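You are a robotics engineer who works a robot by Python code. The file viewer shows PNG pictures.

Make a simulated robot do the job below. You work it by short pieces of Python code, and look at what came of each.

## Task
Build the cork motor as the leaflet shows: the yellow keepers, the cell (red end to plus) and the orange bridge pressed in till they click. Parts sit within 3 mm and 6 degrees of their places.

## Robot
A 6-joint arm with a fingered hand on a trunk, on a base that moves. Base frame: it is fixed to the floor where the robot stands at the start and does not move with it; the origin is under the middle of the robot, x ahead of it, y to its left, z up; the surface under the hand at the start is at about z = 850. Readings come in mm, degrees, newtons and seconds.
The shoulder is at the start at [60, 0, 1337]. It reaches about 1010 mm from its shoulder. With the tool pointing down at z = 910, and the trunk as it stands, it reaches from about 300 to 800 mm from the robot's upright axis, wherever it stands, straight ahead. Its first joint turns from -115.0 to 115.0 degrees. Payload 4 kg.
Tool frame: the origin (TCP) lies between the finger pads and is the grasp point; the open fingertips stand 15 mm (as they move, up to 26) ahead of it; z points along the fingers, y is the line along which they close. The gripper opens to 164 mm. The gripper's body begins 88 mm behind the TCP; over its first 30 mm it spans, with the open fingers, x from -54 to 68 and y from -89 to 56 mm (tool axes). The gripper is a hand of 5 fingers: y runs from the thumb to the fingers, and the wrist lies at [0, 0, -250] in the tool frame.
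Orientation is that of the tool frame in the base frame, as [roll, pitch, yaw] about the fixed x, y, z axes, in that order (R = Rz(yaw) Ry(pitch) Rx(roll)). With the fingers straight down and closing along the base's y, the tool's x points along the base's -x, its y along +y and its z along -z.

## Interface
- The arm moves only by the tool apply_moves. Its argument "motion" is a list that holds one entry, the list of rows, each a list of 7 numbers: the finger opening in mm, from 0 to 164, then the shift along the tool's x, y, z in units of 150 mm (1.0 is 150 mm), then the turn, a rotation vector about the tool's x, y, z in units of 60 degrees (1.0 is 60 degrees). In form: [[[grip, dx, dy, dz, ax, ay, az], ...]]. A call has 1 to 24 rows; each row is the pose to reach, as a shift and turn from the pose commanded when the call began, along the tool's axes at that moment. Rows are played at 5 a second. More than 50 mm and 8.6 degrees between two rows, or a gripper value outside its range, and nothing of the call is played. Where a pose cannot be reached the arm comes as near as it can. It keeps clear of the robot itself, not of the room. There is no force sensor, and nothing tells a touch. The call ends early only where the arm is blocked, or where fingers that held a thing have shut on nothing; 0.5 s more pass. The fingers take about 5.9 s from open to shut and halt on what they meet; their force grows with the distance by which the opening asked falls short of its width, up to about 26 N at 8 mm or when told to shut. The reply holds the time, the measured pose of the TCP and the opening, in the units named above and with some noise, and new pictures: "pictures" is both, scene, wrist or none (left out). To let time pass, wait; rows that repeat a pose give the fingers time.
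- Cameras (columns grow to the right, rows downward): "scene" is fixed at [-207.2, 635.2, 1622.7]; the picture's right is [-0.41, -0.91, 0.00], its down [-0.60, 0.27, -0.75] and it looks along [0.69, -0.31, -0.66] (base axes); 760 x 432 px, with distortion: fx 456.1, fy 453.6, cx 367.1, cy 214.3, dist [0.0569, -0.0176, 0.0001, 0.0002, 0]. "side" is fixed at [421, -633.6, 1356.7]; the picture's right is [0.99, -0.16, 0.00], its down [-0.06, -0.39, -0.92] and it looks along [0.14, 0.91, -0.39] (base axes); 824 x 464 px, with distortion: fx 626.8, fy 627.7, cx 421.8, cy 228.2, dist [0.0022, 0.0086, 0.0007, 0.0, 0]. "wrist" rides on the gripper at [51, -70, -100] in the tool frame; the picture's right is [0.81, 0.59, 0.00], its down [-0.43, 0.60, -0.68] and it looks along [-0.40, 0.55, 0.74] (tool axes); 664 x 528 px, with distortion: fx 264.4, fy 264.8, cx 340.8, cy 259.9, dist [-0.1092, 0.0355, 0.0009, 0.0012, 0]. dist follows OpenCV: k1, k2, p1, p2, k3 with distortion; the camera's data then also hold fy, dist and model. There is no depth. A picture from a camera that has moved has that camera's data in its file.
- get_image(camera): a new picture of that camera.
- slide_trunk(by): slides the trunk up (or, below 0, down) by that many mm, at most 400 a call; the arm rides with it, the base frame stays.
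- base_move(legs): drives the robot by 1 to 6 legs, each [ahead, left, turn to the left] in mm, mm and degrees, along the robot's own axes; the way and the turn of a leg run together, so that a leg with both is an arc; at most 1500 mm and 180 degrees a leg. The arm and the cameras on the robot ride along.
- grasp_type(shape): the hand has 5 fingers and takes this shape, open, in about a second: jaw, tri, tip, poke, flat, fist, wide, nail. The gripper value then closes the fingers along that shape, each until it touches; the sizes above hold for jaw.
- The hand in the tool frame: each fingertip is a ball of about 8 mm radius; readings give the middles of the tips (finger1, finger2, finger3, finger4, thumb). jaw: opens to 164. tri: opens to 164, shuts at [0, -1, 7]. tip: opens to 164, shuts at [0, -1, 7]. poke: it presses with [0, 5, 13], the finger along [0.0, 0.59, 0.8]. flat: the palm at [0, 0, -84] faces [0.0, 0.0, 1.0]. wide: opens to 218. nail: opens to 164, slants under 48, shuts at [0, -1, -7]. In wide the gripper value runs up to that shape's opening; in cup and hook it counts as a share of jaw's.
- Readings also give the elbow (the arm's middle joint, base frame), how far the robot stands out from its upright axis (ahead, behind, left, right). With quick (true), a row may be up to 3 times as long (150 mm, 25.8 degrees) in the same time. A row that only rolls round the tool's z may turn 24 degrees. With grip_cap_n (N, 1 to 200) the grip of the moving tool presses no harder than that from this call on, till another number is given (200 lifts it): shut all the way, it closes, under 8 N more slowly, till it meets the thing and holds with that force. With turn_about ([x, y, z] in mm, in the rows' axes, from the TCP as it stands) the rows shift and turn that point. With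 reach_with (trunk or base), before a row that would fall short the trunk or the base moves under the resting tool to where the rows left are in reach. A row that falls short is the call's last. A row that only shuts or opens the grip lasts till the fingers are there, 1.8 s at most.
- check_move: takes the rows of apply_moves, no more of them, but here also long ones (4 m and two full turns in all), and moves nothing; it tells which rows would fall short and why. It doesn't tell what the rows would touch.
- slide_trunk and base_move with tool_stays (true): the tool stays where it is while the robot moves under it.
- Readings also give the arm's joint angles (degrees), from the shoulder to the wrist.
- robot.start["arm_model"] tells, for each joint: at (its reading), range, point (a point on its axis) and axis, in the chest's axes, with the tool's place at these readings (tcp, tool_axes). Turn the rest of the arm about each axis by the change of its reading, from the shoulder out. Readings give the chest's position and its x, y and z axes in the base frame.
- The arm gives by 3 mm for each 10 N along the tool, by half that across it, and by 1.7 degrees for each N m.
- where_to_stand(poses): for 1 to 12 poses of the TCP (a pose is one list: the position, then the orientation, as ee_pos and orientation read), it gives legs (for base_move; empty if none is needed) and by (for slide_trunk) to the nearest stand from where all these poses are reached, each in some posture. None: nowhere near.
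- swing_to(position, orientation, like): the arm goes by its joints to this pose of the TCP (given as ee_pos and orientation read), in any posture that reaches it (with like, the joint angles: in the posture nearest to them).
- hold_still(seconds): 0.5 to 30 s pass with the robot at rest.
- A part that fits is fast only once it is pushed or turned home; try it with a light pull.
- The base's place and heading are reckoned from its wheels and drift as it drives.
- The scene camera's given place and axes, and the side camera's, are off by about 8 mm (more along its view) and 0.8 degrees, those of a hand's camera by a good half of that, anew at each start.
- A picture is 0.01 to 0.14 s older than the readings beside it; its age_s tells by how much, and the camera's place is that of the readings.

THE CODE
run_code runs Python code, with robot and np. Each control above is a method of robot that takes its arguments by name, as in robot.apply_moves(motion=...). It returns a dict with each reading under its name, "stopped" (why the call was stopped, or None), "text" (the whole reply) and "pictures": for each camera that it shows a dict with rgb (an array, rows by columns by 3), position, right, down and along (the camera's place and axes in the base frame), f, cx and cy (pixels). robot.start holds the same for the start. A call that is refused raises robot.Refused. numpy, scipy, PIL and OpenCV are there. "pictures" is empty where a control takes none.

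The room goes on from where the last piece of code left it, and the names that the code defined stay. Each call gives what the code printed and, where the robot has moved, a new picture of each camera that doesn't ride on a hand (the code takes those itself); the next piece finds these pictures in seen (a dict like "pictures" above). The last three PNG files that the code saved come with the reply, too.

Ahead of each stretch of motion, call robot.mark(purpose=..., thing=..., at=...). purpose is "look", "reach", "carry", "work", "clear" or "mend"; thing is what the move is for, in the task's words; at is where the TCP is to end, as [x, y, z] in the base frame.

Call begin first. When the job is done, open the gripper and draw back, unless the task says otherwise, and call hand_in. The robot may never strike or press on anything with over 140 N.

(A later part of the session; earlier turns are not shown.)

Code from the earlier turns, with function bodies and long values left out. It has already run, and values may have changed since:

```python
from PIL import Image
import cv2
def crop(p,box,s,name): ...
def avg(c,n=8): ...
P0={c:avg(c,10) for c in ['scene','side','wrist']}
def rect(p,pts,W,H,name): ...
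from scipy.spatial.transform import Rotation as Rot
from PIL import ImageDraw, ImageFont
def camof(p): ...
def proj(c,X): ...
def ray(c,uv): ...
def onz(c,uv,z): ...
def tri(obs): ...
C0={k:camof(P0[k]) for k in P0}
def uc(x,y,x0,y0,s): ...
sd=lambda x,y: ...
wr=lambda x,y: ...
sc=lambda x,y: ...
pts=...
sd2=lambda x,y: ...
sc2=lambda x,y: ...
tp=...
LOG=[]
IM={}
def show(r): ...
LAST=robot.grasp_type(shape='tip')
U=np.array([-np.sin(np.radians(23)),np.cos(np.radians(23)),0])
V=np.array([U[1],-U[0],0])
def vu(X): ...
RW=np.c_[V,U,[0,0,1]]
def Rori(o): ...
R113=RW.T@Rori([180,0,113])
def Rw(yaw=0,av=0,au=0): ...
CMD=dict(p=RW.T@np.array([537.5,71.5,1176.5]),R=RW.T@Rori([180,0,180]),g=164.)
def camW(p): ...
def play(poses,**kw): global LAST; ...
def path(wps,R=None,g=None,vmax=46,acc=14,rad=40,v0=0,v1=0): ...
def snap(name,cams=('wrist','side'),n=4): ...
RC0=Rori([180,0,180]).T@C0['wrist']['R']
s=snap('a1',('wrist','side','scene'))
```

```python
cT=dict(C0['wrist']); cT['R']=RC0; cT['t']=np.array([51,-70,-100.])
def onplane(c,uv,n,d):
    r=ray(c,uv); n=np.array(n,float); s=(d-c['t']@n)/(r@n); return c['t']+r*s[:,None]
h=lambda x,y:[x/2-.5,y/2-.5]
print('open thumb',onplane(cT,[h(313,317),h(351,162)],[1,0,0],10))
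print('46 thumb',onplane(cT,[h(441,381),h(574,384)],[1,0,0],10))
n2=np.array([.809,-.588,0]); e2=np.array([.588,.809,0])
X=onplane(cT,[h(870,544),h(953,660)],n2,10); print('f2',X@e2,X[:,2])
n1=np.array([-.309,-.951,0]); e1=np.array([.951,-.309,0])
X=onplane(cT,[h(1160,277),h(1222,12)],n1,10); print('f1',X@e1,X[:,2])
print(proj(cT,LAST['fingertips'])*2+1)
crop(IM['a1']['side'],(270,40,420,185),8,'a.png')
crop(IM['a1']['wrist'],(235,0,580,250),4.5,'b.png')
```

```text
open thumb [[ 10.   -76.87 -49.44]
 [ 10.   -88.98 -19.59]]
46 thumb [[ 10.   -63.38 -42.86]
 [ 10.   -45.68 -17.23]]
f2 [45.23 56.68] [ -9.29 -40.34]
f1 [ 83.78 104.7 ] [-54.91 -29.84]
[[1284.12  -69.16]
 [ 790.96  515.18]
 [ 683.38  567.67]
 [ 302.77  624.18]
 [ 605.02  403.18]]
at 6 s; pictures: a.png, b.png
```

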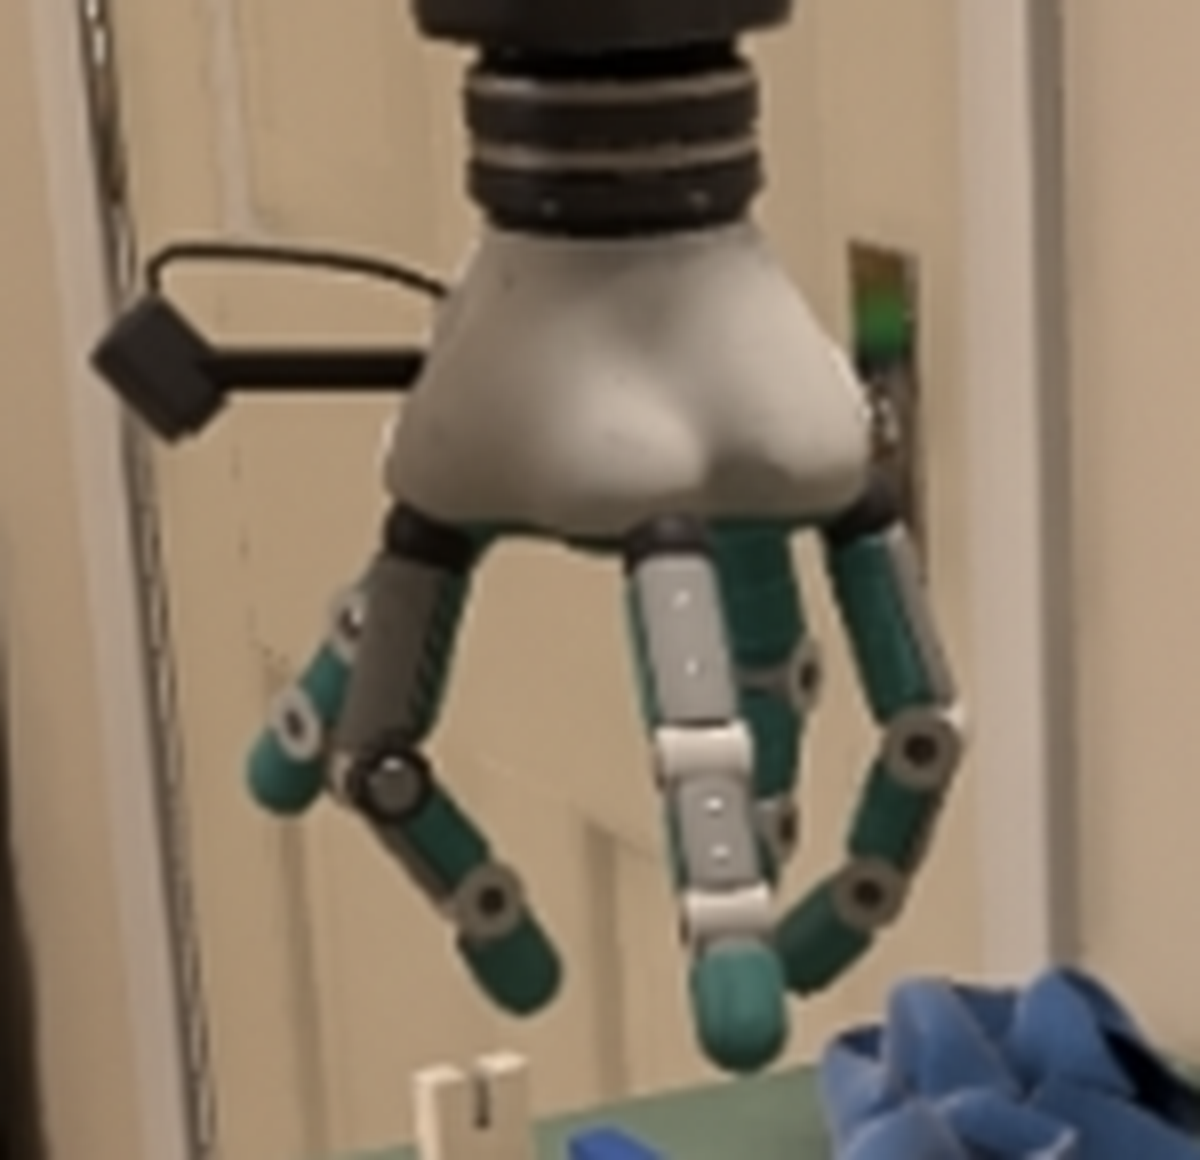

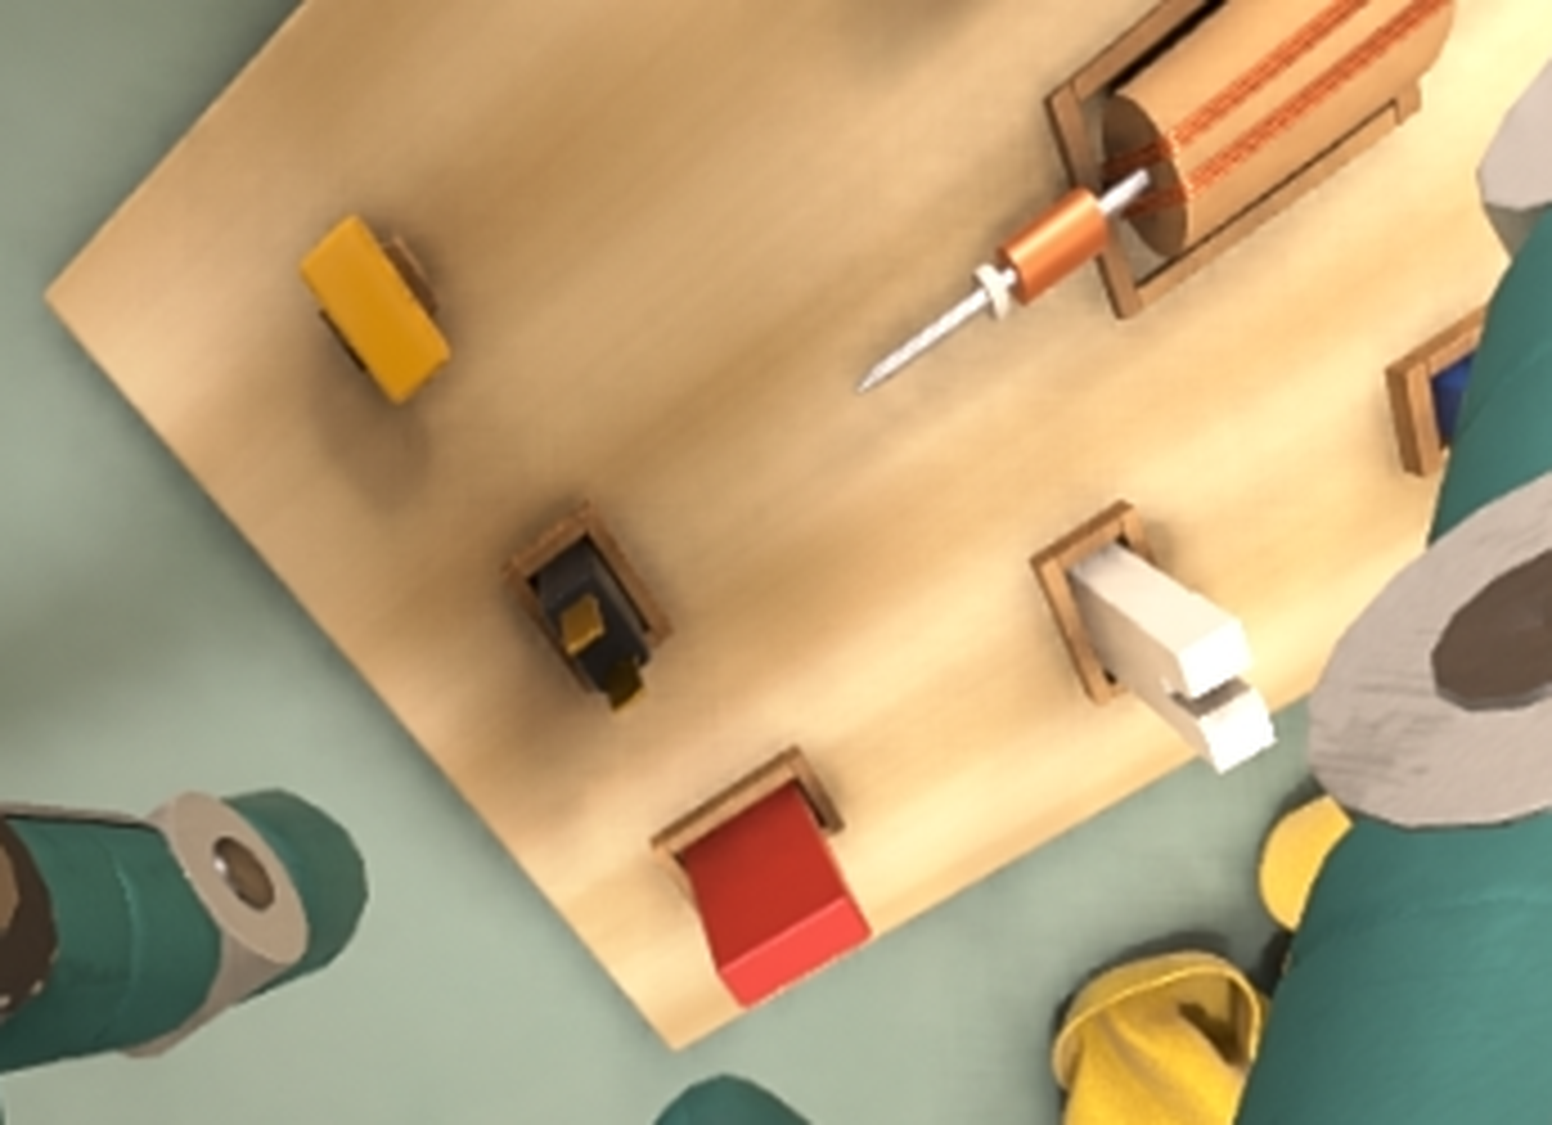

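```python
src=r'''
from scipy.ndimage import map_coordinates
PAR={}; PRI={}
def par(n,v,s):
    v=np.atleast_1d(np.array(v,float)); PAR[n]=v.copy(); PRI[n]=(v.copy(),np.ones(len(v))*np.array(s,float))
def rv(a): return cv2.Rodrigues(np.radians(np.array(a,float)))[0]
def T6(p): return rv(p[3:6]),np.array(p[:3])
def mul(A,B): return A[0]@B[0],A[0]@B[1]+A[1]
def inv(A): return A[0].T,-A[0].T@A[1]
def to6(A): return np.r_[A[1],np.degrees(Rot.from_matrix(A[0]).as_rotvec())]
class Rec:
    def __init__(s): s.used=set()
    def __getitem__(s,k): s.used.add(k); return PAR[k]
# primitives: ('box',c,size) ('frame',c,size,wall) ('cyl',a,b,r) ('disc',c,r) ('cap',a,b,r,edges)
def B(v,u,z0,z1,sv,su): return ('box',np.array([v,u,(z0+z1)/2]),np.array([sv,su,z1-z0]))
def F(v,u,z0,z1,sv,su,w): return ('frame',np.array([v,u,(z0+z1)/2]),np.array([sv,su,z1-z0]),w)
def CY(u0,u1,r): return ('cyl',np.array([0,u0,0.]),np.array([0,u1,0.]),r)
SG=np.array([[i,j,k] for i in(-1,1) for j in(-1,1) for k in(-1,1)])*.5
ED=[(a,b) for a in range(8) for b in range(a+1,8) if np.abs(SG[a]-SG[b]).sum()==1]
EA=SG[[e[0] for e in ED]]; EB=SG[[e[1] for e in ED]]
def nrm(a): return a/np.sqrt(a@a)
def cr(a,b): return np.array([a[1]*b[2]-a[2]*b[1],a[2]*b[0]-a[0]*b[2],a[0]*b[1]-a[1]*b[0]])
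AN=np.linspace(0,2*np.pi,25)
def circ(c,e1,e2,r,an=AN):
    X=c+r*1.005*(np.outer(np.cos(an),e1)+np.outer(np.sin(an),e2)); return X[:-1],X[1:]
def segs(prims,eye):
    A=[];Bb=[]
    for p in prims:
        if p[0] in('box','frame'):
            A.append(p[1]+EA*p[2]);Bb.append(p[1]+EB*p[2])
            if p[0]=='frame':
                s=p[2]-np.array([2*p[3],2*p[3],0]); A.append(p[1]+EA*s);Bb.append(p[1]+EB*s)
        elif p[0]=='prism':
            pr,t=np.array(p[1]),p[2]; X0=np.c_[pr[:,0],-t/2+0*pr[:,0],pr[:,1]]; X1=X0+[0,t,0]
            A+= [X0,X1,X0]; Bb+=[np.roll(X0,1,0),np.roll(X1,1,0),X1]
        elif p[0]=='disc':
            a,b=circ(p[1],np.array([1.,0,0]),np.array([0,1.,0]),p[2]);A.append(a);Bb.append(b)
        elif p[0]=='cyl' or (p[0]=='cap' and p[4]):
            a,b,r=p[1:4]; ax=nrm(b-a); w=eye-a; w=w-ax*(w@ax); D=np.sqrt(w@w); w=w/D; s=cr(ax,w); k=r/D; q=np.sqrt(1-k*k)
            for sg in(-1,1):
                o=r*(k*w+sg*q*s); A.append([(a if p[0]=='cyl' else b-ax*5)+o]);Bb.append([b+o])
            if p[0]=='cyl':
                for c in(a,b): x,y=circ(c,w,s,r);A.append(x);Bb.append(y)
            else:
                w=eye-b; D=np.sqrt(w@w); w=w/D; e1=nrm(ax-w*(ax@w)); k=r/D
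                x,y=circ(b+w*r*k,e1,cr(w,e1),r*np.sqrt(1-k*k),np.linspace(-1.5,1.5,17));A.append(x);Bb.append(y)
    if not A: return np.zeros((0,3)),np.zeros((0,3))
    return np.vstack(A),np.vstack(Bb)
def hitbox(e,X,c,s):
    d=X-e; d=np.where(np.abs(d)<1e-9,1e-9,d); h=np.maximum(s/2-.06,.01); t1=(c-h-e)/d;t2=(c+h-e)/d
    tn=np.minimum(t1,t2).max(1);tf=np.maximum(t1,t2).min(1); return (tn<tf)&(tn<1)&(tf>0)
def hidden(prims,e,X,own=False):
    H=np.zeros(len(X),bool)
    for p in prims:
        if p[0] in('box','obox'): H|=hitbox(e,X,p[1],p[2])
        elif p[0]=='frame':
            c,s,w=p[1:]
            for sg in(-1,1):
                H|=hitbox(e,X,c+[sg*(s[0]-w)/2,0,0],np.array([w,s[1],s[2]]));H|=hitbox(e,X,c+[0,sg*(s[1]-w)/2,0],np.array([s[0],w,s[2]]))
        elif p[0]=='cyl':
            a,b,r=p[1:4]; L=np.linalg.norm(b-a); ax=(b-a)/L; d=X-e; o=e-a; dz=d@ax; dz=np.where(np.abs(dz)<1e-9,1e-9,dz); oz=o@ax; dp=d-np.outer(dz,ax); op=o-oz*ax
            qa=(dp*dp).sum(1);qb=dp@op;qc=op@op-(r*.985-.03)**2;di=qb*qb-qa*qc;sq=np.sqrt(np.maximum(di,0))
            t1=(.05-oz)/dz;t2=(L-.05-oz)/dz;tn=np.maximum((-qb-sq)/qa,np.minimum(t1,t2));tf=np.minimum((-qb+sq)/qa,np.maximum(t1,t2));H|=(di>0)&(tn<tf)&(tn<1)&(tf>0)
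        elif p[0]=='cap':
            a,b,r=p[1:4]; d=X-e; dd=(d*d).sum(1); rr=(r-.25 if own and p[4] else r+1.3)
            for f in np.linspace(0,1,12):
                c=a+(b-a)*f; t=np.clip(d@(c-e)/dd,0,1); H|=np.linalg.norm(e+d*t[:,None]-c,axis=1)<rr
    return H
FANG=np.radians([-18,54,126,198,270])
def handprims(tips,rt=8.):
    out=[]
    for i,t in enumerate(np.array(tips,float)):
        e=np.array([np.cos(FANG[i]),np.sin(FANG[i]),0]); R=t@e; lat=t-e*R; lat[2]=0; Z=np.array([0,0,1.])
        if i in(0,3): pip,dip=(83,-55),(105,-30)
        elif i==4: pip=(np.interp(R,[8,31,90],[50,62,76]),np.interp(R,[8,31,90],[-37,-40,-47])); dip=(np.interp(R,[8,31,90],[22,41,86]),np.interp(R,[8,31,90],[-12,-14,-17]))
        else: pip=(np.interp(R,[8,31,90],[46,59,74]),np.interp(R,[8,31,90],[-39,-42,-48])); dip=(np.interp(R,[8,31,90],[28,48,86]),np.interp(R,[8,31,90],[-9,-11,-17]))
        j=[e*43-90*Z,e*pip[0]+Z*pip[1]+lat*.5,e*dip[0]+Z*(dip[1]+(0 if i in(0,3) else (t[2]-7)*.5))+lat*.8,t]
        out+=[('cap',j[0],j[1],12.,False),('cap',j[1],j[2],10.5,False),('cap',j[2],j[3],rt,True)]
    return out
def toolT(P,s):
    c=IM[s]['cmd']; d=P['T_'+s]; g=P['glob']
    return rv(d[3:]+g[3:])@c['R'],c['p']+d[:3]+g[:3]
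CTW=np.array([51,-70,-100.])
def camT(P,s,k):
    if k=='wrist':
        m=P['mount']; R,t=mul(toolT(P,s),(rv(m[3:])@RC0,CTW+m[:3]))
    else:
        m=P[k]; R=rv(m[3:])@CW0[k]['R']; t=CW0[k]['t']+m[:3]
    K=CW0[k]['K'].copy(); q=P['K'+k]; K[0,0]*=1+q[0]/100;K[1,1]*=1+q[0]/100;K[0,2]+=q[1];K[1,2]+=q[2]
    return dict(R=R,t=t,K=K,d=CW0[k]['d'])
SHAPE={}; STATE={}
def objT(P,s,o):
    if o=='hand': return toolT(P,s)
    fr,n=IM[s]['state'][o]; T=T6(P[n])
    if fr=='W': return T
    if fr=='tool':
        R,t=toolT(P,s); return mul((R@R113.T,t),T)
    return mul(objT(P,s,fr),T)
def shape(P,s,o): return handprims(IM[s]['r']['fingertips'],P['rtip'][0]) if o=='hand' else SHAPE[o](P)
def wsegs(P,s,k,o):
    c=camT(P,s,k); R,t=objT(P,s,o); a,b=segs(shape(P,s,o),R.T@(c['t']-t)); return c,a@R.T+t,b@R.T+t
def samples(s,k,o,step=2.,ends=1.2):
    c,a,b=wsegs(PAR,s,k,o); H,W=IM[s][k]['rgb'].shape[:2]
    I=[];Fr=[]
    za=(a-c['t'])@c['R'][:,2]; zb=(b-c['t'])@c['R'][:,2]
    da=(a-c['t']);db=(b-c['t']); L=np.arccos(np.clip((da*db).sum(1)/np.linalg.norm(da,axis=1)/np.linalg.norm(db,axis=1),-1,1))*c['K'][0,0]
    for i in range(len(a)):
        if L[i]<.4: continue
        n=int(min(max(1,(L[i]-2*ends)/step),40 if ends else 2000)); m=ends/L[i] if n>1 else 0
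        I+=[i]*n; Fr+=list(m+(1-2*m)*(np.arange(n)+.5)/n)
    I=np.array(I,int);Fr=np.array(Fr); X=a[I]+(b[I]-a[I])*Fr[:,None]; Y=(X-c['t'])@c['R']
    uv=proj(c,X); ok=(Y[:,2]>20)&(np.hypot(Y[:,0],Y[:,1])<1.7*Y[:,2])&(uv[:,0]>4)&(uv[:,0]<W-5)&(uv[:,1]>4)&(uv[:,1]<H-5)
    I,Fr,X,uv=I[ok],Fr[ok],X[ok],uv[ok]; ok=np.ones(len(I),bool)
    if len(I):
      for q in list(IM[s]['state'])+['hand']:
        R,t=objT(PAR,s,q); ok&=~hidden(shape(PAR,s,q),R.T@(c['t']-t),(X-t)@R,own=(q==o))
    I,Fr,X,uv=I[ok],Fr[ok],X[ok],uv[ok]
    d=b[I]-a[I]; d=d/np.linalg.norm(d,axis=1)[:,None]; tg=proj(c,X+d*.05)-uv; tg/=np.linalg.norm(tg,axis=1)[:,None]+1e-12
    return I,Fr,uv,np.c_[-tg[:,1],tg[:,0]]
def grad(s,k):
    p=IM[s][k]
    if 'spl' not in p:
        from scipy.ndimage import spline_filter
        p['spl']=[spline_filter(p['rgbf'][:,:,i]) for i in range(3)]
    return p['spl']
def match(s,k,o,w=2.,thr=7.,sep=2.2):
    I,Fr,uv,n=samples(s,k,o)
    if len(I)==0: return None
    d=uv[None]-uv[:,None]; dn=np.abs((d*n[:,None]).sum(2)); dist=np.linalg.norm(d,axis=2)
    par_=np.abs(n@n.T)>.8
    amb=((dn>.5)&(dn<sep)&(np.sqrt(np.maximum(dist**2-dn**2,0))<1.3)&par_&(I[None]!=I[:,None])).any(1)
    ts=np.arange(-w-.5,w+.51,.125); Q=uv[:,None]+n[:,None]*ts[None,:,None]
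    pr=np.stack([map_coordinates(g,[Q[...,1],Q[...,0]],order=3,prefilter=False,mode='mirror') for g in grad(s,k)],-1)
    G=np.linalg.norm(pr[:,8:]-pr[:,:-8],axis=2); tt=ts[4:-4]
    pk=(G[:,1:-1]>=G[:,:-2])&(G[:,1:-1]>G[:,2:])&(G[:,1:-1]>thr)&(G[:,1:-1]>.3*G.max(1)[:,None])
    sc=np.where(pk,np.sqrt(G[:,1:-1])*np.exp(-.5*(tt[1:-1]/(w*.6))**2),0); j=sc.argmax(1)+1; ok=(sc.max(1)>0)&~amb; r=np.arange(len(I))
    g0,g1,g2=G[r,j-1],G[r,j],G[r,j+1]; off=tt[j]+.125*.5*(g0-g2)/np.minimum(g0-2*g1+g2,-1e-9)
    if ok.sum()<2: return None
    cnt=np.bincount(I[ok],minlength=I.max()+1)[I]
    sig=np.sqrt(.15**2+(3/np.maximum(g1,1))**2+cnt*.15**2)*(3 if o=='hand' else 1)
    return dict(s=s,k=k,o=o,I=I[ok],F=Fr[ok],q=(uv+n*off[:,None])[ok],n=n[ok],sig=sig[ok])
def resid(P,m):
    if 'fn' in m: return m['fn'](P)
    c,a,b=wsegs(P,m['s'],m['k'],m['o']); X=a[m['I']]+(b[m['I']]-a[m['I']])*m['F'][:,None]
    return ((proj(c,X)-m['q'])*m['n']).sum(1)/m['sig']
SD={}
def solve(ms,free=None,it=3,rob=1.5):
    deps=[]
    for m in ms: r=Rec(); resid(r,m); deps.append([n for n in r.used if free is None or n in free])
    names=sorted(set(sum(deps,[]))); off={};N=0
    for n in names: off[n]=N; N+=len(PAR[n])
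    Js=None
    for q in range(it):
        H=np.zeros((N,N));g=np.zeros(N)
        for n in names:
            i=np.arange(off[n],off[n]+len(PAR[n])); H[i,i]+=1/PRI[n][1]**2; g[i]+=(PAR[n]-PRI[n][0])/PRI[n][1]**2
        new=Js is None or rob>50
        if new: Js=[]
        for mi,(m,dp) in enumerate(zip(ms,deps)):
            r0=resid(PAR,m)
            if new:
                J=[];ix=[]
                for n in dp:
                    for j in range(len(PAR[n])):
                        if PRI[n][1][j]<2e-3: continue
                        PAR[n][j]+=1e-3; J.append((resid(PAR,m)-r0)/1e-3); PAR[n][j]-=1e-3; ix.append(off[n]+j)
                Js.append((np.array(J).T,ix))
            J,ix=Js[mi]
            if not ix: continue
            if 'fn' in m: w=np.ones(len(r0))
            else: w=1/(1+(r0*m['sig']/(rob*(2 if m['o']=='hand' else 1)))**2)
            H[np.ix_(ix,ix)]+=J.T@(J*w[:,None]); g[ix]+=J.T@(w*r0)
        dx=-np.linalg.solve(H,g)
        for n in names: PAR[n]+=dx[off[n]:off[n]+len(PAR[n])]
    sdv=np.sqrt(np.diag(np.linalg.inv(H)))
    for n in names: SD[n]=sdv[off[n]:off[n]+len(PAR[n])]
    return names
def pt(s,k,o,f,uv,sig=.5):
    def fn(P):
        R,t=objT(P,s,o) if o else (np.eye(3),0); return (proj(camT(P,s,k),R@np.array(f(P),float)+t)[0]-uv)/sig
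    return dict(fn=fn,tag=(s,k,o))
def overlay(s,k,box,sc,name,objs=None,both=False):
    box=tuple(int(x) for x in box)
    im=Image.fromarray(IM[s][k]['rgb']).crop(box); im=im.resize((int(im.width*sc),int(im.height*sc)),Image.BICUBIC); raw=im.copy(); dr=ImageDraw.Draw(im)
    for o in objs or list(IM[s]['state'])+['hand']:
        for x,y in (samples(s,k,o,step=7/sc,ends=0)[2]-box[:2]+.5)*sc: dr.rectangle([x-.8,y-.8,x+.2,y+.2],fill=(0,255,255))
    if both:
        z=Image.new('RGB',(im.width*2,im.height)); z.paste(raw,(0,0)); z.paste(im,(im.width,0)); im=z
    im.save(name)
def pp(*ns):
    for n in ns: print(n,PAR[n],'+-',SD.get(n))
'''
open('fit.py','w').write(src); exec(src)
CW0={k:camW(P0[k]) for k in P0}
for k in CW0: par('K'+k,[0,0,0],[.15,.3,.3])
par('side',[0]*6,[10]*3+[.9]*3); par('scene',[0]*6,[10]*3+[.9]*3); par('mount',[0]*6,[5]*3+[.5]*3); par('glob',[0]*6,[1.5]*3+[.15]*3); par('rtip',8,.3)
par('board',[641,-280,864,0,0,0],[20,20,5,.05,.05,3]); par('bsz',[150,200,12],5)
par('sRed',[-1,0,40,20,11],4); par('sBlue',[54,0,40,20,11],4); par('sL',[26,61,38,20,14],4); par('sR',[26,-60,38,20,14],4); par('sB',[26,-39,30,22,11],4); par('wall',3,.5)
par('white',[-44,76,39,18,14],4); par('holes',[9.5,2.2],1)
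par('cradle',[-50,0,24,3,24,22],3) # v,u,half gap of the end plates' middles, thickness,width,height
par('clips',[14,17,3,6,17],2); par('bed',[14,2],2)
def sh_board(P):
    s=P['bsz']; o=[B(0,0,-s[2],0,s[0],s[1])]
    for n in['sRed','sBlue','sL','sR','sB']:
        q=P[n]; o.append(F(q[0],q[1],0,q[4],q[2],q[3],P['wall'][0]))
    q=P['white']; o.append(B(q[0],q[1],0,q[4],q[2],q[3])); hh=P['holes']
    c=P['cradle'];k=P['clips']
    for sg in(-1,1):
        o.append(('disc',np.array([q[0]+sg*hh[0],q[1],q[4]+.1]),hh[1]))
        o.append(B(c[0],c[1]+sg*c[2],0,c[5],c[4],c[3]))
        for s2 in(-1,1): o.append(B(c[0]+s2*k[0],c[1]+sg*k[1],0,k[4],k[2],k[3]))
    o.append(B(c[0],c[1],0,P['bed'][1],P['bed'][0],2*c[2]-c[3]))
    return o
SHAPE['board']=sh_board; STATE['board']=('W','board')
par('tray',[593,343,855,0,0,0],[20,20,5,.05,.05,3]); par('tsz',[235,385,4],[10,10,2])
SHAPE['tray']=lambda P:[B(0,0,-P['tsz'][2],0,*P['tsz'][:2])]; STATE['tray']=('W','tray')
def reg(s,sig=(.6,.12)):
    IM[s]['state']=dict(STATE); par('T_'+s,[0]*6,[sig[0]]*3+[sig[1]]*3)
reg('start',(3,.3)); reg('s1'); reg('a1')
bc=lambda a,b:(lambda P:[a*P['bsz'][0]/2,b*P['bsz'][1]/2,0]); tc=lambda a,b:(lambda P:[a*P['tsz'][0]/2,b*P['tsz'][1]/2,0])
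ho=lambda a:(lambda P:[P['white'][0]+a*P['holes'][0],P['white'][1],P['white'][4]])
so=lambda n,a,b,t=1:(lambda P:[P[n][0]+a*P[n][2]/2,P[n][1]+b*P[n][3]/2,P[n][4]*t])
PT=[]
for k,f in {'b_nl':bc(-1,1),'b_fl':bc(1,1),'b_fr':bc(1,-1),'b_nr':bc(-1,-1),'h_n':ho(-1),'h_f':ho(1)}.items():
    for n,uv in zip(['side','wrist','scene'],pts[k]): PT.append(pt('start',n,'board',f,uv))
w1=lambda x,y:uc(x,y,180,60,6); w2=lambda x,y:uc(x,y,400,175,9); w3=lambda x,y:uc(x,y,235,0,4.5)
for f,uv in [(bc(-1,1),w1(742,392)),(bc(1,1),w1(522,860)),(ho(-1),w1(604,445)),(ho(1),w1(574,513))]: PT.append(pt('s1','wrist','board',f,uv))
for k,f in {'t_nl':tc(-1,1),'t_nr':tc(-1,-1),'t_fr':tc(1,-1)}.items():
    for n,uv in zip(['side','scene'],tp[k]): PT.append(pt('start',n,'tray',f,uv))
PT+=[pt('start','scene','tray',tc(1,1),sc2(46,602)),pt('s1','wrist','tray',tc(-1,-1),w2(860,100)),pt('s1','wrist','tray',tc(1,-1),w2(72,882)),pt('a1','wrist','tray',tc(-1,-1),w3(43,296)),pt('a1','wrist','tray',tc(1,-1),w3(676,1052))]
for n,a in {'sRed':[(593,350),(672,313),(831,418),(752,462)],'sBlue':[(801,258),(873,225),(1037,326),(962,366)],'sL':[(491,190),(630,130),(695,170),(555,229)],'sR':[(950,497),(1098,434),(1181,484),(1036,551)],'sB':[(871,452),(987,399)],'white':[(166,257),(318,196),(377,238),(223,302)]}.items():
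    for q,(i,j) in zip(a,[(-1,1),(1,1),(1,-1),(-1,-1)]): PT.append(pt('start','side','board',so(n,i,j),sd(*q)))
for n,a in {'sRed':[(735,678),(703,751),(527,675),(553,598)],'sBlue':[(652,864),(620,928),(457,858),(483,792)],'sL':[(905,848),(845,959),(776,929),(832,818)],'sR':[(383,617),(339,742),(258,708),(299,582)],'sB':[(484,662),(445,759),(358,722),(393,628)],'white':[(1114,631),(1034,773),(959,739),(1036,595)]}.items():
    for q,(i,j) in zip(a,[(-1,1),(1,1),(1,-1),(-1,-1)]): PT.append(pt('start','wrist','board',so(n,i,j),wr(*q)))
tipf=lambda s,i:(lambda P:IM[s]['r']['fingertips'][i])
PT+=[pt('a1','side','hand',tipf('a1',4),uc(522,975,270,40,8),1),pt('a1','side','hand',tipf('a1',3),uc(742,1027,270,40,8),1),pt('a1','side','hand',tipf('a1',0),uc(283,780,270,40,8),1),
 pt('a1','wrist','hand',tipf('a1',1),h(792,510),1),pt('a1','wrist','hand',tipf('a1',2),h(678,570),1),pt('a1','wrist','hand',tipf('a1',4),h(595,390),1)]
nm=solve(PT,it=6,rob=100); pp(*nm)
print([ (m['tag'],np.round(resid(PAR,m),1).tolist()) for m in PT if np.abs(resid(PAR,m)).max()>1.5])
overlay('s1','side',(460,310,670,460),7,'a.png'); overlay('start','wrist',(180,115,345,260),8,'b.png'); overlay('a1','wrist',(0,0,664,528),2,'c.png')
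```

```text
Kscene [-0.04  0.05  0.02] +- [0.15 0.3  0.3 ]
Kside [ 0.01  0.01 -0.  ] +- [0.15 0.3  0.3 ]
Kwrist [ 0.03 -0.06  0.01] +- [0.15 0.3  0.3 ]
T_a1 [ 0.12 -0.25 -0.01 -0.04  0.02 -0.05] +- [0.58 0.59 0.57 0.12 0.11 0.11]
T_s1 [-0.08  0.19 -0.06  0.04  0.04  0.05] +- [0.58 0.58 0.58 0.11 0.11 0.11]
T_start [-0.34  0.48  1.61  0.06 -0.06  0.02] +- [1.6  1.66 1.87 0.23 0.24 0.2 ]
board [ 646.48 -272.77  863.76   -0.01   -0.      0.72] +- [2.35 2.02 2.12 0.05 0.05 0.25]
bsz [148.26 199.31  12.  ] +- [0.9  1.03 5.  ]
glob [ 0.16 -0.25 -0.03  0.01  0.08  0.01] +- [1.47 1.47 1.38 0.13 0.14 0.14]
holes [9.43 2.2 ] +- [0.31 1.  ]
mount [-3.81  5.35  5.27 -0.15  0.55 -0.13] +- [0.67 0.71 0.97 0.21 0.26 0.23]
sB [ 25.44 -38.88  28.3   19.89   9.7 ] +- [0.85 0.51 0.78 0.81 0.92]
sBlue [52.7   0.29 20.82 40.11 11.03] +- [0.83 0.54 0.69 0.6  0.81]
sL [25.74 60.2  36.39 17.7  13.7 ] +- [0.81 0.68 0.7  0.61 0.86]
sR [ 25.96 -59.66  35.82  18.39  14.01] +- [0.72 0.53 0.66 0.51 0.74]
sRed [-1.44  0.01 20.81 39.98 11.57] +- [0.67 0.5  0.63 0.58 0.75]
scene [-12.64   7.43   8.66   0.16  -1.1    0.9 ] +- [5.13 4.79 5.62 0.19 0.32 0.24]
side [ 1.13 -1.92  0.97  0.13  0.63 -0.12] +- [4.21 3.89 3.59 0.15 0.2  0.22]
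tray [604.68 358.3  853.14   0.01  -0.     1.38] +- [2.07 2.17 1.83 0.05 0.05 0.24]
tsz [246.39 392.87   4.  ] +- [1.13 2.   2.  ]
white [-42.92  76.09  38.26  17.68  14.41] +- [0.56 0.55 0.64 0.6  0.64]
[(('start', 'scene', 'tray'), [2.7, 0.4]), (('start', 'scene', 'tray'), [-5.7, -4.4]), (('start', 'scene', 'tray'), [2.8, 1.7]), (('start', 'side', 'board'), [1.7, 0.4]), (('start', 'wrist', 'board'), [0.1, -1.8])]
at 6 s; pictures: a.png, b.png, c.png
```

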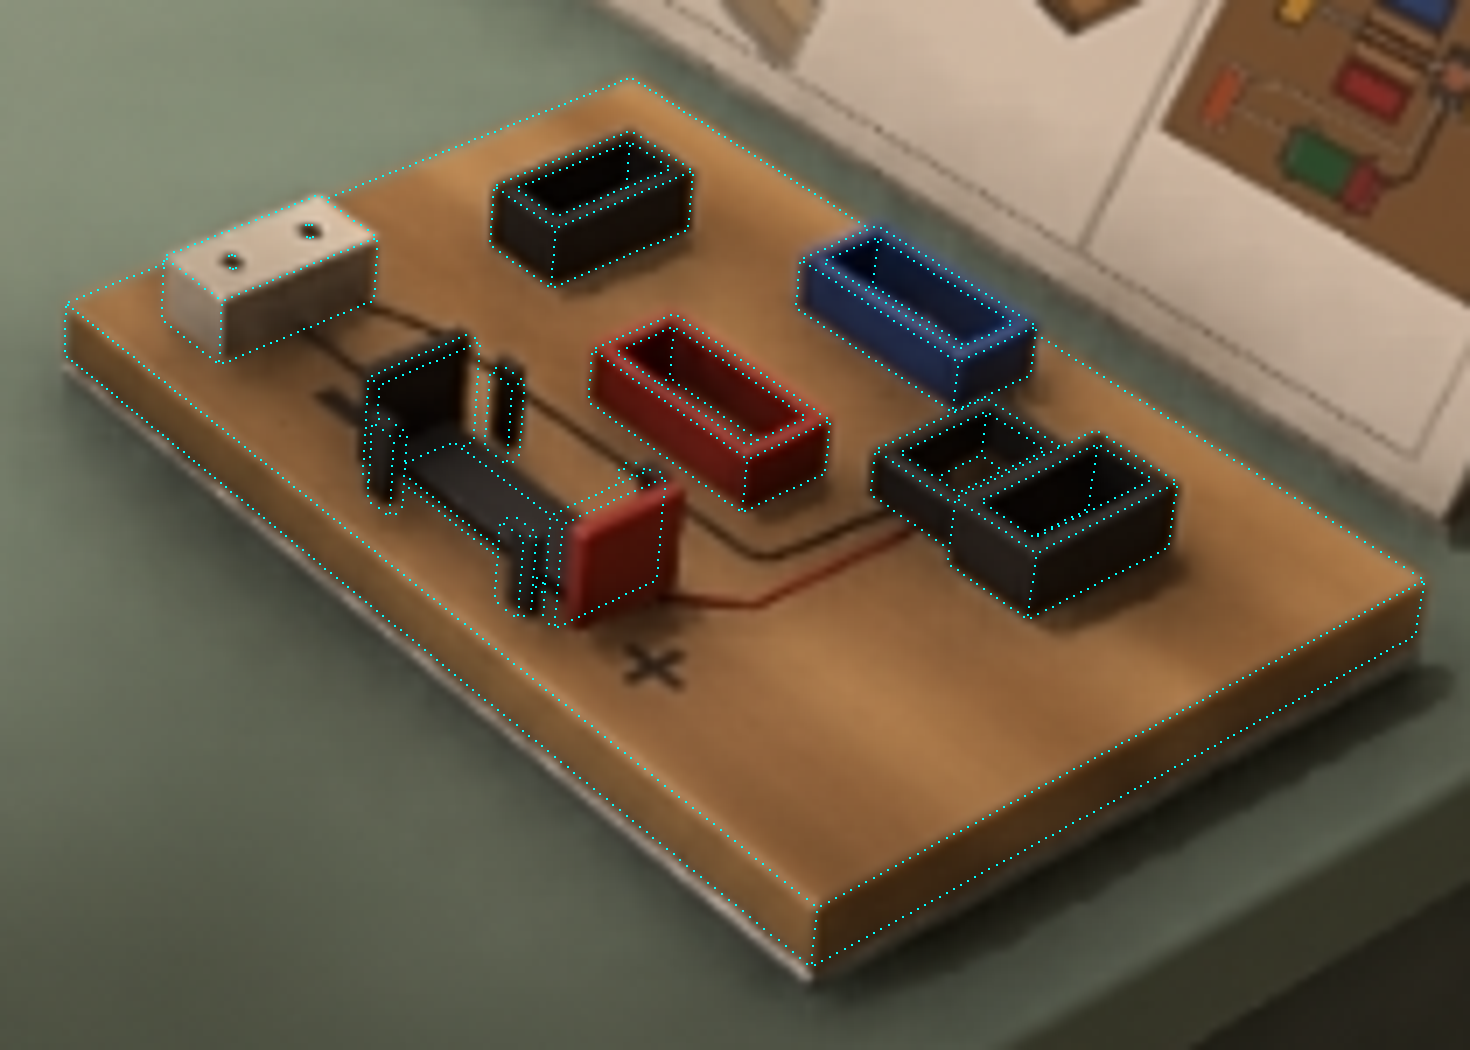

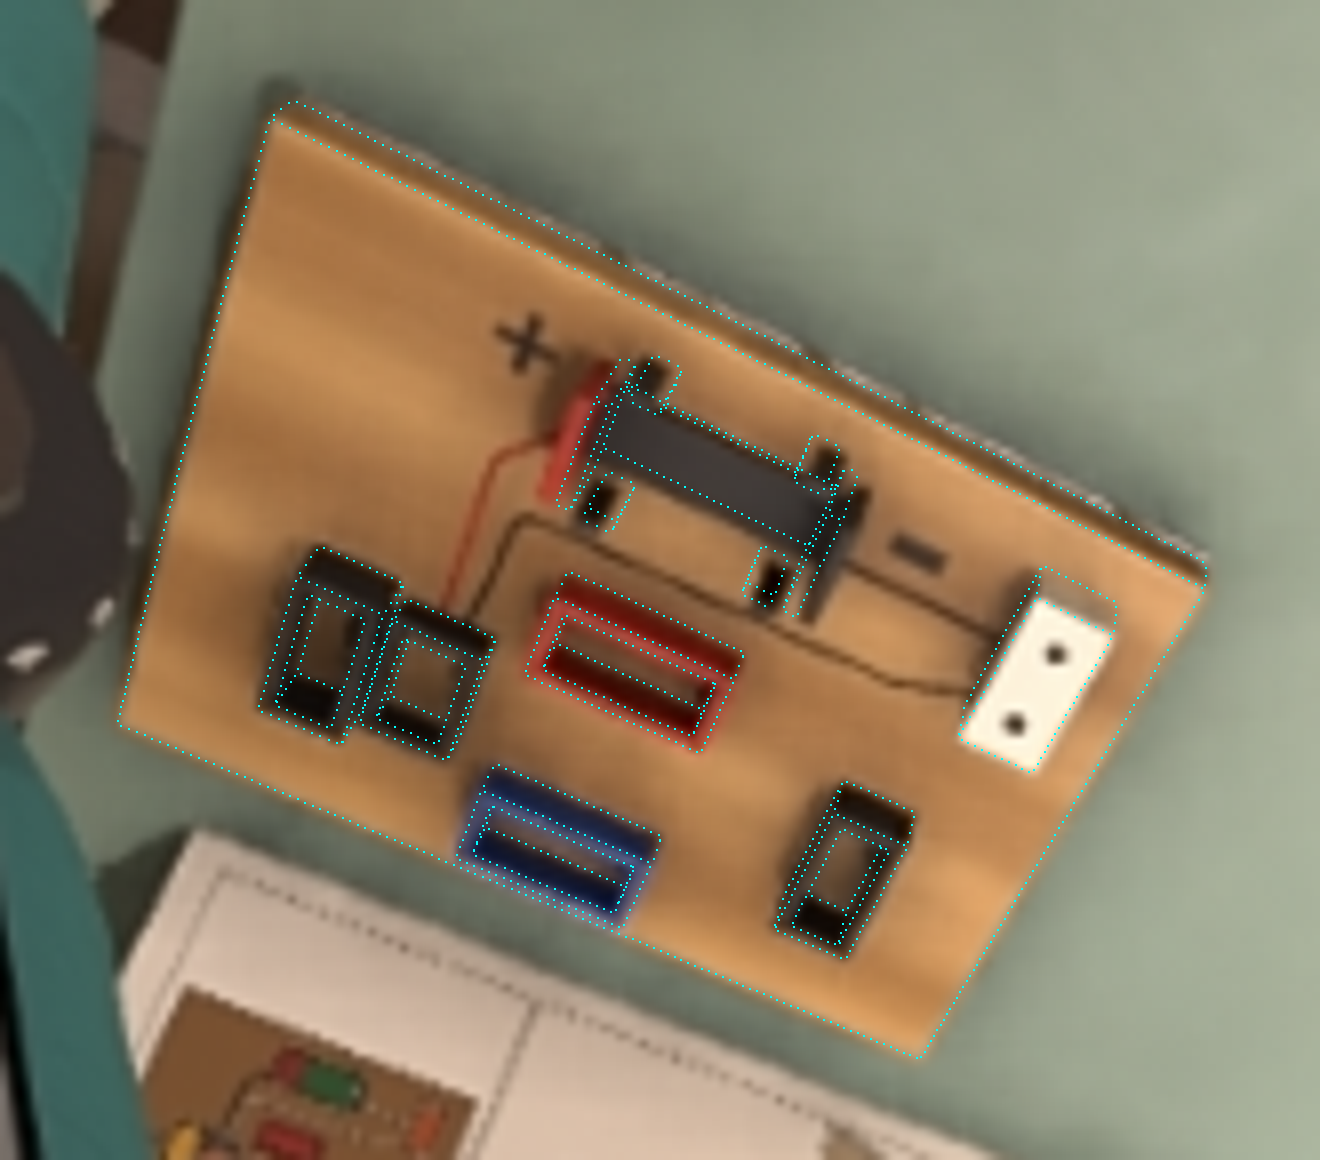

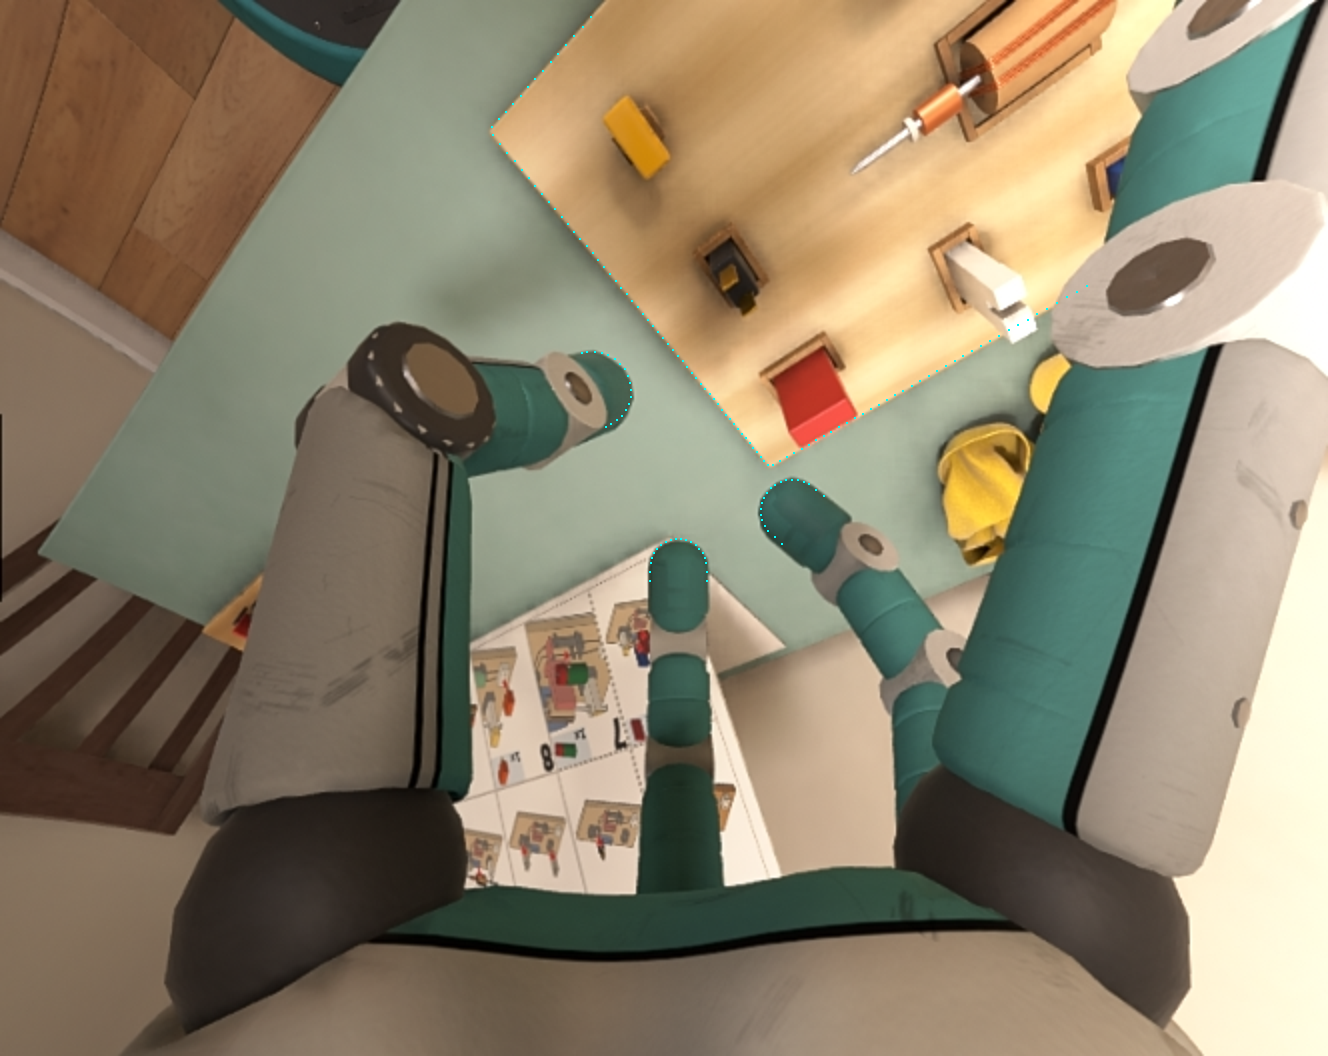

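```python
cs,cc,cw=camT(PAR,'s1','side'),camT(PAR,'s1','scene'),camT(PAR,'a1','wrist')
sd3=lambda x,y:uc(x,y,300,160,11)
Ti=inv(T6(PAR['tray'])); tt=lambda X:Ti[0]@X+Ti[1]
tp['postL']=(sd3(318,148),sc2(205,492))
ex={'kR':w3(375,309),'red':w3(795,950),'postR':w3(1227,695),'brush':w3(592,628)}
for k,v in tp.items():
    X,e=tri([(cs,v[0]),(cc,v[1])]+([(cw,ex[k])] if k in ex else [])); print(k,tt(X),e)
for k,ob in {'tip':[(cs,sd3(443,790)),(cc,sc2(762,366)),(cw,w3(857,390))],'collR':[(cs,sd3(365,727)),(cc,sc2(711,402)),(cw,w3(993,290))],'collL':[(cs,sd3(131,558)),(cc,sc2(517,555))],'head':[(cs,sd3(75,522)),(cc,sc2(461,595))]}.items():
    X,e=tri(ob); print(k,tt(X),e)
z=PAR['tray'][2]+15
print([tt(x) for x in onz(cw,[w3(857,390),w3(993,290),w3(1010,277),w3(1097,218),w3(1147,177)],z)])
print([tt(x) for x in onz(cc,[sc2(578,510),sc2(703,588),sc2(785,519)],z-1)])
```

```text
t_nl [-124.17  195.6    -0.79] [[0.2, -0.1], [0.1, 0.2]]
t_nr [-121.57 -194.56   -0.05] [[0.4, -0.3], [0.2, 0.3]]
t_fr [ 118.79 -198.84   -0.62] [[-1.7, 2.0], [-0.9, -1.7]]
kL [-74.52 141.66  26.59] [[-0.0, 0.0], [-0.0, -0.0]]
kR [ -78.66 -140.6    26.63] [[0.0, 0.1], [0.5, -0.3], [1.6, -0.4]]
bridge [ -2.43 152.    35.02] [[-0.1, 0.1], [-0.1, -0.2]]
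blue [71.75 52.34 65.38] [[0.2, -0.2], [0.2, 0.3]]
red [  70.98 -140.31   64.9 ] [[0.0, 0.3], [1.0, 0.1], [2.4, 0.8]]
postR [ 71.36 -40.8   62.23] [[0.4, 0.4], [1.0, 0.1], [3.3, -0.1]]
brush [  -4.38 -140.58   30.41] [[-0.2, 0.5], [1.0, -0.4], [2.9, 0.1]]
cellend [-76.89 -22.49  13.85] [[-0.1, 0.0], [-0.0, -0.1]]
postL [ 71.24 141.65  63.3 ] [[0.3, -0.3], [0.3, 0.4]]
tip [ -9.38 -71.38  15.9 ] [[0.8, 0.2], [0.9, -0.2], [2.4, -1.8]]
collR [ -9.9  -41.95  17.86] [[0.9, 0.1], [1.0, -0.0], [2.9, -1.9]]
collL [-9.64 63.75 16.74] [[0.2, -0.2], [0.1, 0.2]]
head [-8.96 90.3  16.09] [[0.4, -0.4], [0.3, 0.5]]
[array([ -9.15, -73.73,  15.01]), array([ -9.24, -43.85,  15.01]), array([ -9.32, -40.26,  15.01]), array([ -8.51, -22.98,  15.  ]), array([ -9.05, -13.21,  15.  ])]
[array([-7.91, 32.14, 14.  ]), array([-75.67,  23.33,  14.  ]), array([-75.25, -21.35,  14.01])]
at 6 s; pictures: none, as the robot has not moved
```

```python
PT=[m for m in PT if not(m['tag']==('start','scene','tray') and np.abs(resid(PAR,m)).max()>4)]
par('mag',[12,32,65],2); par('post',[30,12,62,4,14,2],[2,1,2,1,2,1]); par('brush',[22,14,30,7.5,1.2,8,53],[2,2,2,1,.5,2,3]); par('keep',[30,12,10,3.5,12,9],[2,2,2,1,2,2]); par('brid',[34,13,20,1.6,10],[2,2,2,1,3])
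par('cell',[13,46,4,2],[1,2,1,1]); par('rot',[15,44,1.6,5.5,-33,-50,4.5,53,2.4,-83,81],[1,2,.3,1,2,2,1,2,1,2,2])
def sh_post(P):
    w,t,hh,s,d,c=P['post']
    return [('prism',[(-w/2,0),(w/2,0),(w/2,hh),(s/2+c,hh),(s/2,hh-c*1.5),(s/2,hh-d),(-s/2,hh-d),(-s/2,hh-c*1.5),(-s/2-c,hh),(-w/2,hh)],t),('obox',)+B(0,0,0,hh-d,w,t)[1:]]+[('obox',)+B(sg*(w+s)/4,0,0,hh-1.5*c,(w-s)/2,t)[1:] for sg in(-1,1)]+[('obox',)+B(sg*(w+s+2*c)/4,0,0,hh,(w-s-2*c)/2,t)[1:] for sg in(-1,1)]
def sh_brush(P):
    q=P['brush']; return [B(0,0,0,q[2],q[0],q[1])]+[B(sg*q[3],0,q[2],q[6],q[4],q[5]) for sg in(-1,1)]
def sh_keep(P): q=P['keep']; return [B(0,0,0,q[2],q[0],q[1]),B(0,0,-q[5],0,q[3],q[4])]
def sh_brid(P): q=P['brid']; hh=P['holes'][0]; return [B(0,0,0,q[2],q[0],q[1])]+[('cyl',np.array([sg*hh,0,0]),np.array([sg*hh,0,-q[4]]),q[3]) for sg in(-1,1)]
def sh_cell(P): q=P['cell']; return [CY(-q[1]/2,q[1]/2,q[0]),CY(-q[1]/2-q[3],-q[1]/2,q[2])]
def sh_rot(P): q=P['rot']; return [CY(-q[1]/2,q[1]/2,q[0]),CY(q[9]+6,q[10],q[2]),CY(q[5],q[4],q[3]),CY(-q[7]-q[8]/2,-q[7]+q[8]/2,q[6]),CY(q[7]-q[8]/2,q[7]+q[8]/2,q[6])]
sh_mag=lambda P:[B(0,0,0,P['mag'][2],*P['mag'][:2])]
for o,sh,p,sz in [('kL',sh_keep,[-76,141.7,16.5],2),('kR',sh_keep,[-78,-140.6,16.5],2),('bridge',sh_brid,[-2.4,152,15],2),('blue',sh_mag,[71.7,52.3,0],.05),('red',sh_mag,[71,-140.3,0],.05),('postR',sh_post,[71.4,-40.8,0],.05),('postL',sh_post,[71.2,141.7,0],.05),('brushb',sh_brush,[-4.4,-140.6,0],.05),('cellb',sh_cell,[-76,.5,13],1),('rotor',sh_rot,[-9.3,10,15.5],1)]:
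    SHAPE[o]=sh; par(o+'0',p+[0,0,0],[5,5,sz,.05,.001 if o in('cellb','rotor') else .05,2]); STATE[o]=('tray',o+'0')
par('hw',[5,3.2,5],1)
def sh_hold(P):
    o=[]; m,w,hh=P['hw']
    for n,s in [('blue',P['mag']),('red',P['mag']),('postR',P['post']),('postL',P['post']),('brushb',P['brush']),('cellb',[2*P['cell'][0],P['cell'][1]]),('rotor',[2*P['rot'][0],P['rot'][1]])]:
        q=P['h_'+n]; o.append(F(q[0],q[1],0,hh,q[2],q[3],w))
    for n in ['kL','kR','bridge']: q=P['h_'+n]; o.append(B(q[0],q[1],0,q[4],q[2],q[3]))
    return o
for n,s in [('blue',[22,42]),('red',[22,42]),('postR',[40,22]),('postL',[40,22]),('brushb',[32,24]),('cellb',[32,58]),('rotor',[38,54]),('kL',[14,20,13]),('kR',[14,20,13]),('bridge',[40,20,13])]:
    par('h_'+n,list(PAR[n+'0'][:2])+s,3)
SHAPE['hold']=sh_hold; par('zero',[0]*6,1e-3); STATE['hold']=('tray','zero')
for s in IM: IM[s]['state']=dict(STATE)
top={'kR':('kR',lambda P:[0,0,P['keep'][2]]),'kL':('kL',lambda P:[0,0,P['keep'][2]]),'red':('red',lambda P:[0,0,P['mag'][2]]),'blue':('blue',lambda P:[0,0,P['mag'][2]]),'postR':('postR',lambda P:[0,0,P['post'][2]]),'postL':('postL',lambda P:[0,0,P['post'][2]]),'brush':('brushb',lambda P:[0,0,P['brush'][2]]),'bridge':('bridge',lambda P:[0,0,P['brid'][2]])}
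for k,(o,f) in top.items():
    PT+=[pt('s1','side',o,f,tp[k][0],.8),pt('s1','scene',o,f,tp[k][1],.8)]
    if k in ex: PT.append(pt('a1','wrist',o,f,ex[k],.8))
nm=solve(PT,it=4,rob=100); pp('mount','side','scene','tray','tsz','board','bsz','T_a1','T_s1','T_start')
print([ (m['tag'],np.round(resid(PAR,m),1).tolist()) for m in PT if np.abs(resid(PAR,m)).max()>1.5])
PAR['cradle'][:]=[-49.5,-.3,27.5,3,23,22]; PAR['clips'][:]=[14.3,18,2.5,5,17.5]
overlay('s1','side',(230,165,440,290),7,'a.png'); overlay('s1','scene',(160,210,400,420),5,'b.png'); overlay('a1','wrist',(235,0,580,250),4.5,'c.png')
```

```text
mount [-3.65  4.78  4.62 -0.21  0.59 -0.21] +- [0.66 0.71 0.92 0.21 0.25 0.22]
side [ 0.77 -1.12  1.64  0.05  0.6  -0.1 ] +- [4.13 3.82 3.46 0.14 0.19 0.21]
scene [-7.17  2.89  4.65  0.04 -0.82  0.96] +- [5.03 4.36 5.39 0.19 0.32 0.23]
tray [604.09 356.29 853.38   0.     0.     1.76] +- [2.03 2.04 1.78 0.05 0.05 0.24]
tsz [247.8  387.39   4.  ] +- [1.09 1.8  2.  ]
board [ 646.11 -272.66  864.03   -0.01   -0.      0.78] +- [2.33 1.99 2.1  0.05 0.05 0.25]
bsz [148.17 199.12  12.  ] +- [0.88 1.01 5.  ]
T_a1 [ 0.15 -0.09  0.17 -0.03 -0.01  0.04] +- [0.58 0.58 0.57 0.12 0.11 0.11]
T_s1 [-0.13  0.06 -0.21  0.03  0.03 -0.03] +- [0.58 0.58 0.58 0.11 0.11 0.11]
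T_start [-0.22  0.23  0.95  0.03 -0.05  0.  ] +- [1.6  1.66 1.86 0.23 0.24 0.19]
[(('start', 'side', 'board'), [1.7, 0.4]), (('start', 'wrist', 'board'), [0.1, -1.7])]
at 6 s; pictures: a.png, b.png, c.png
```

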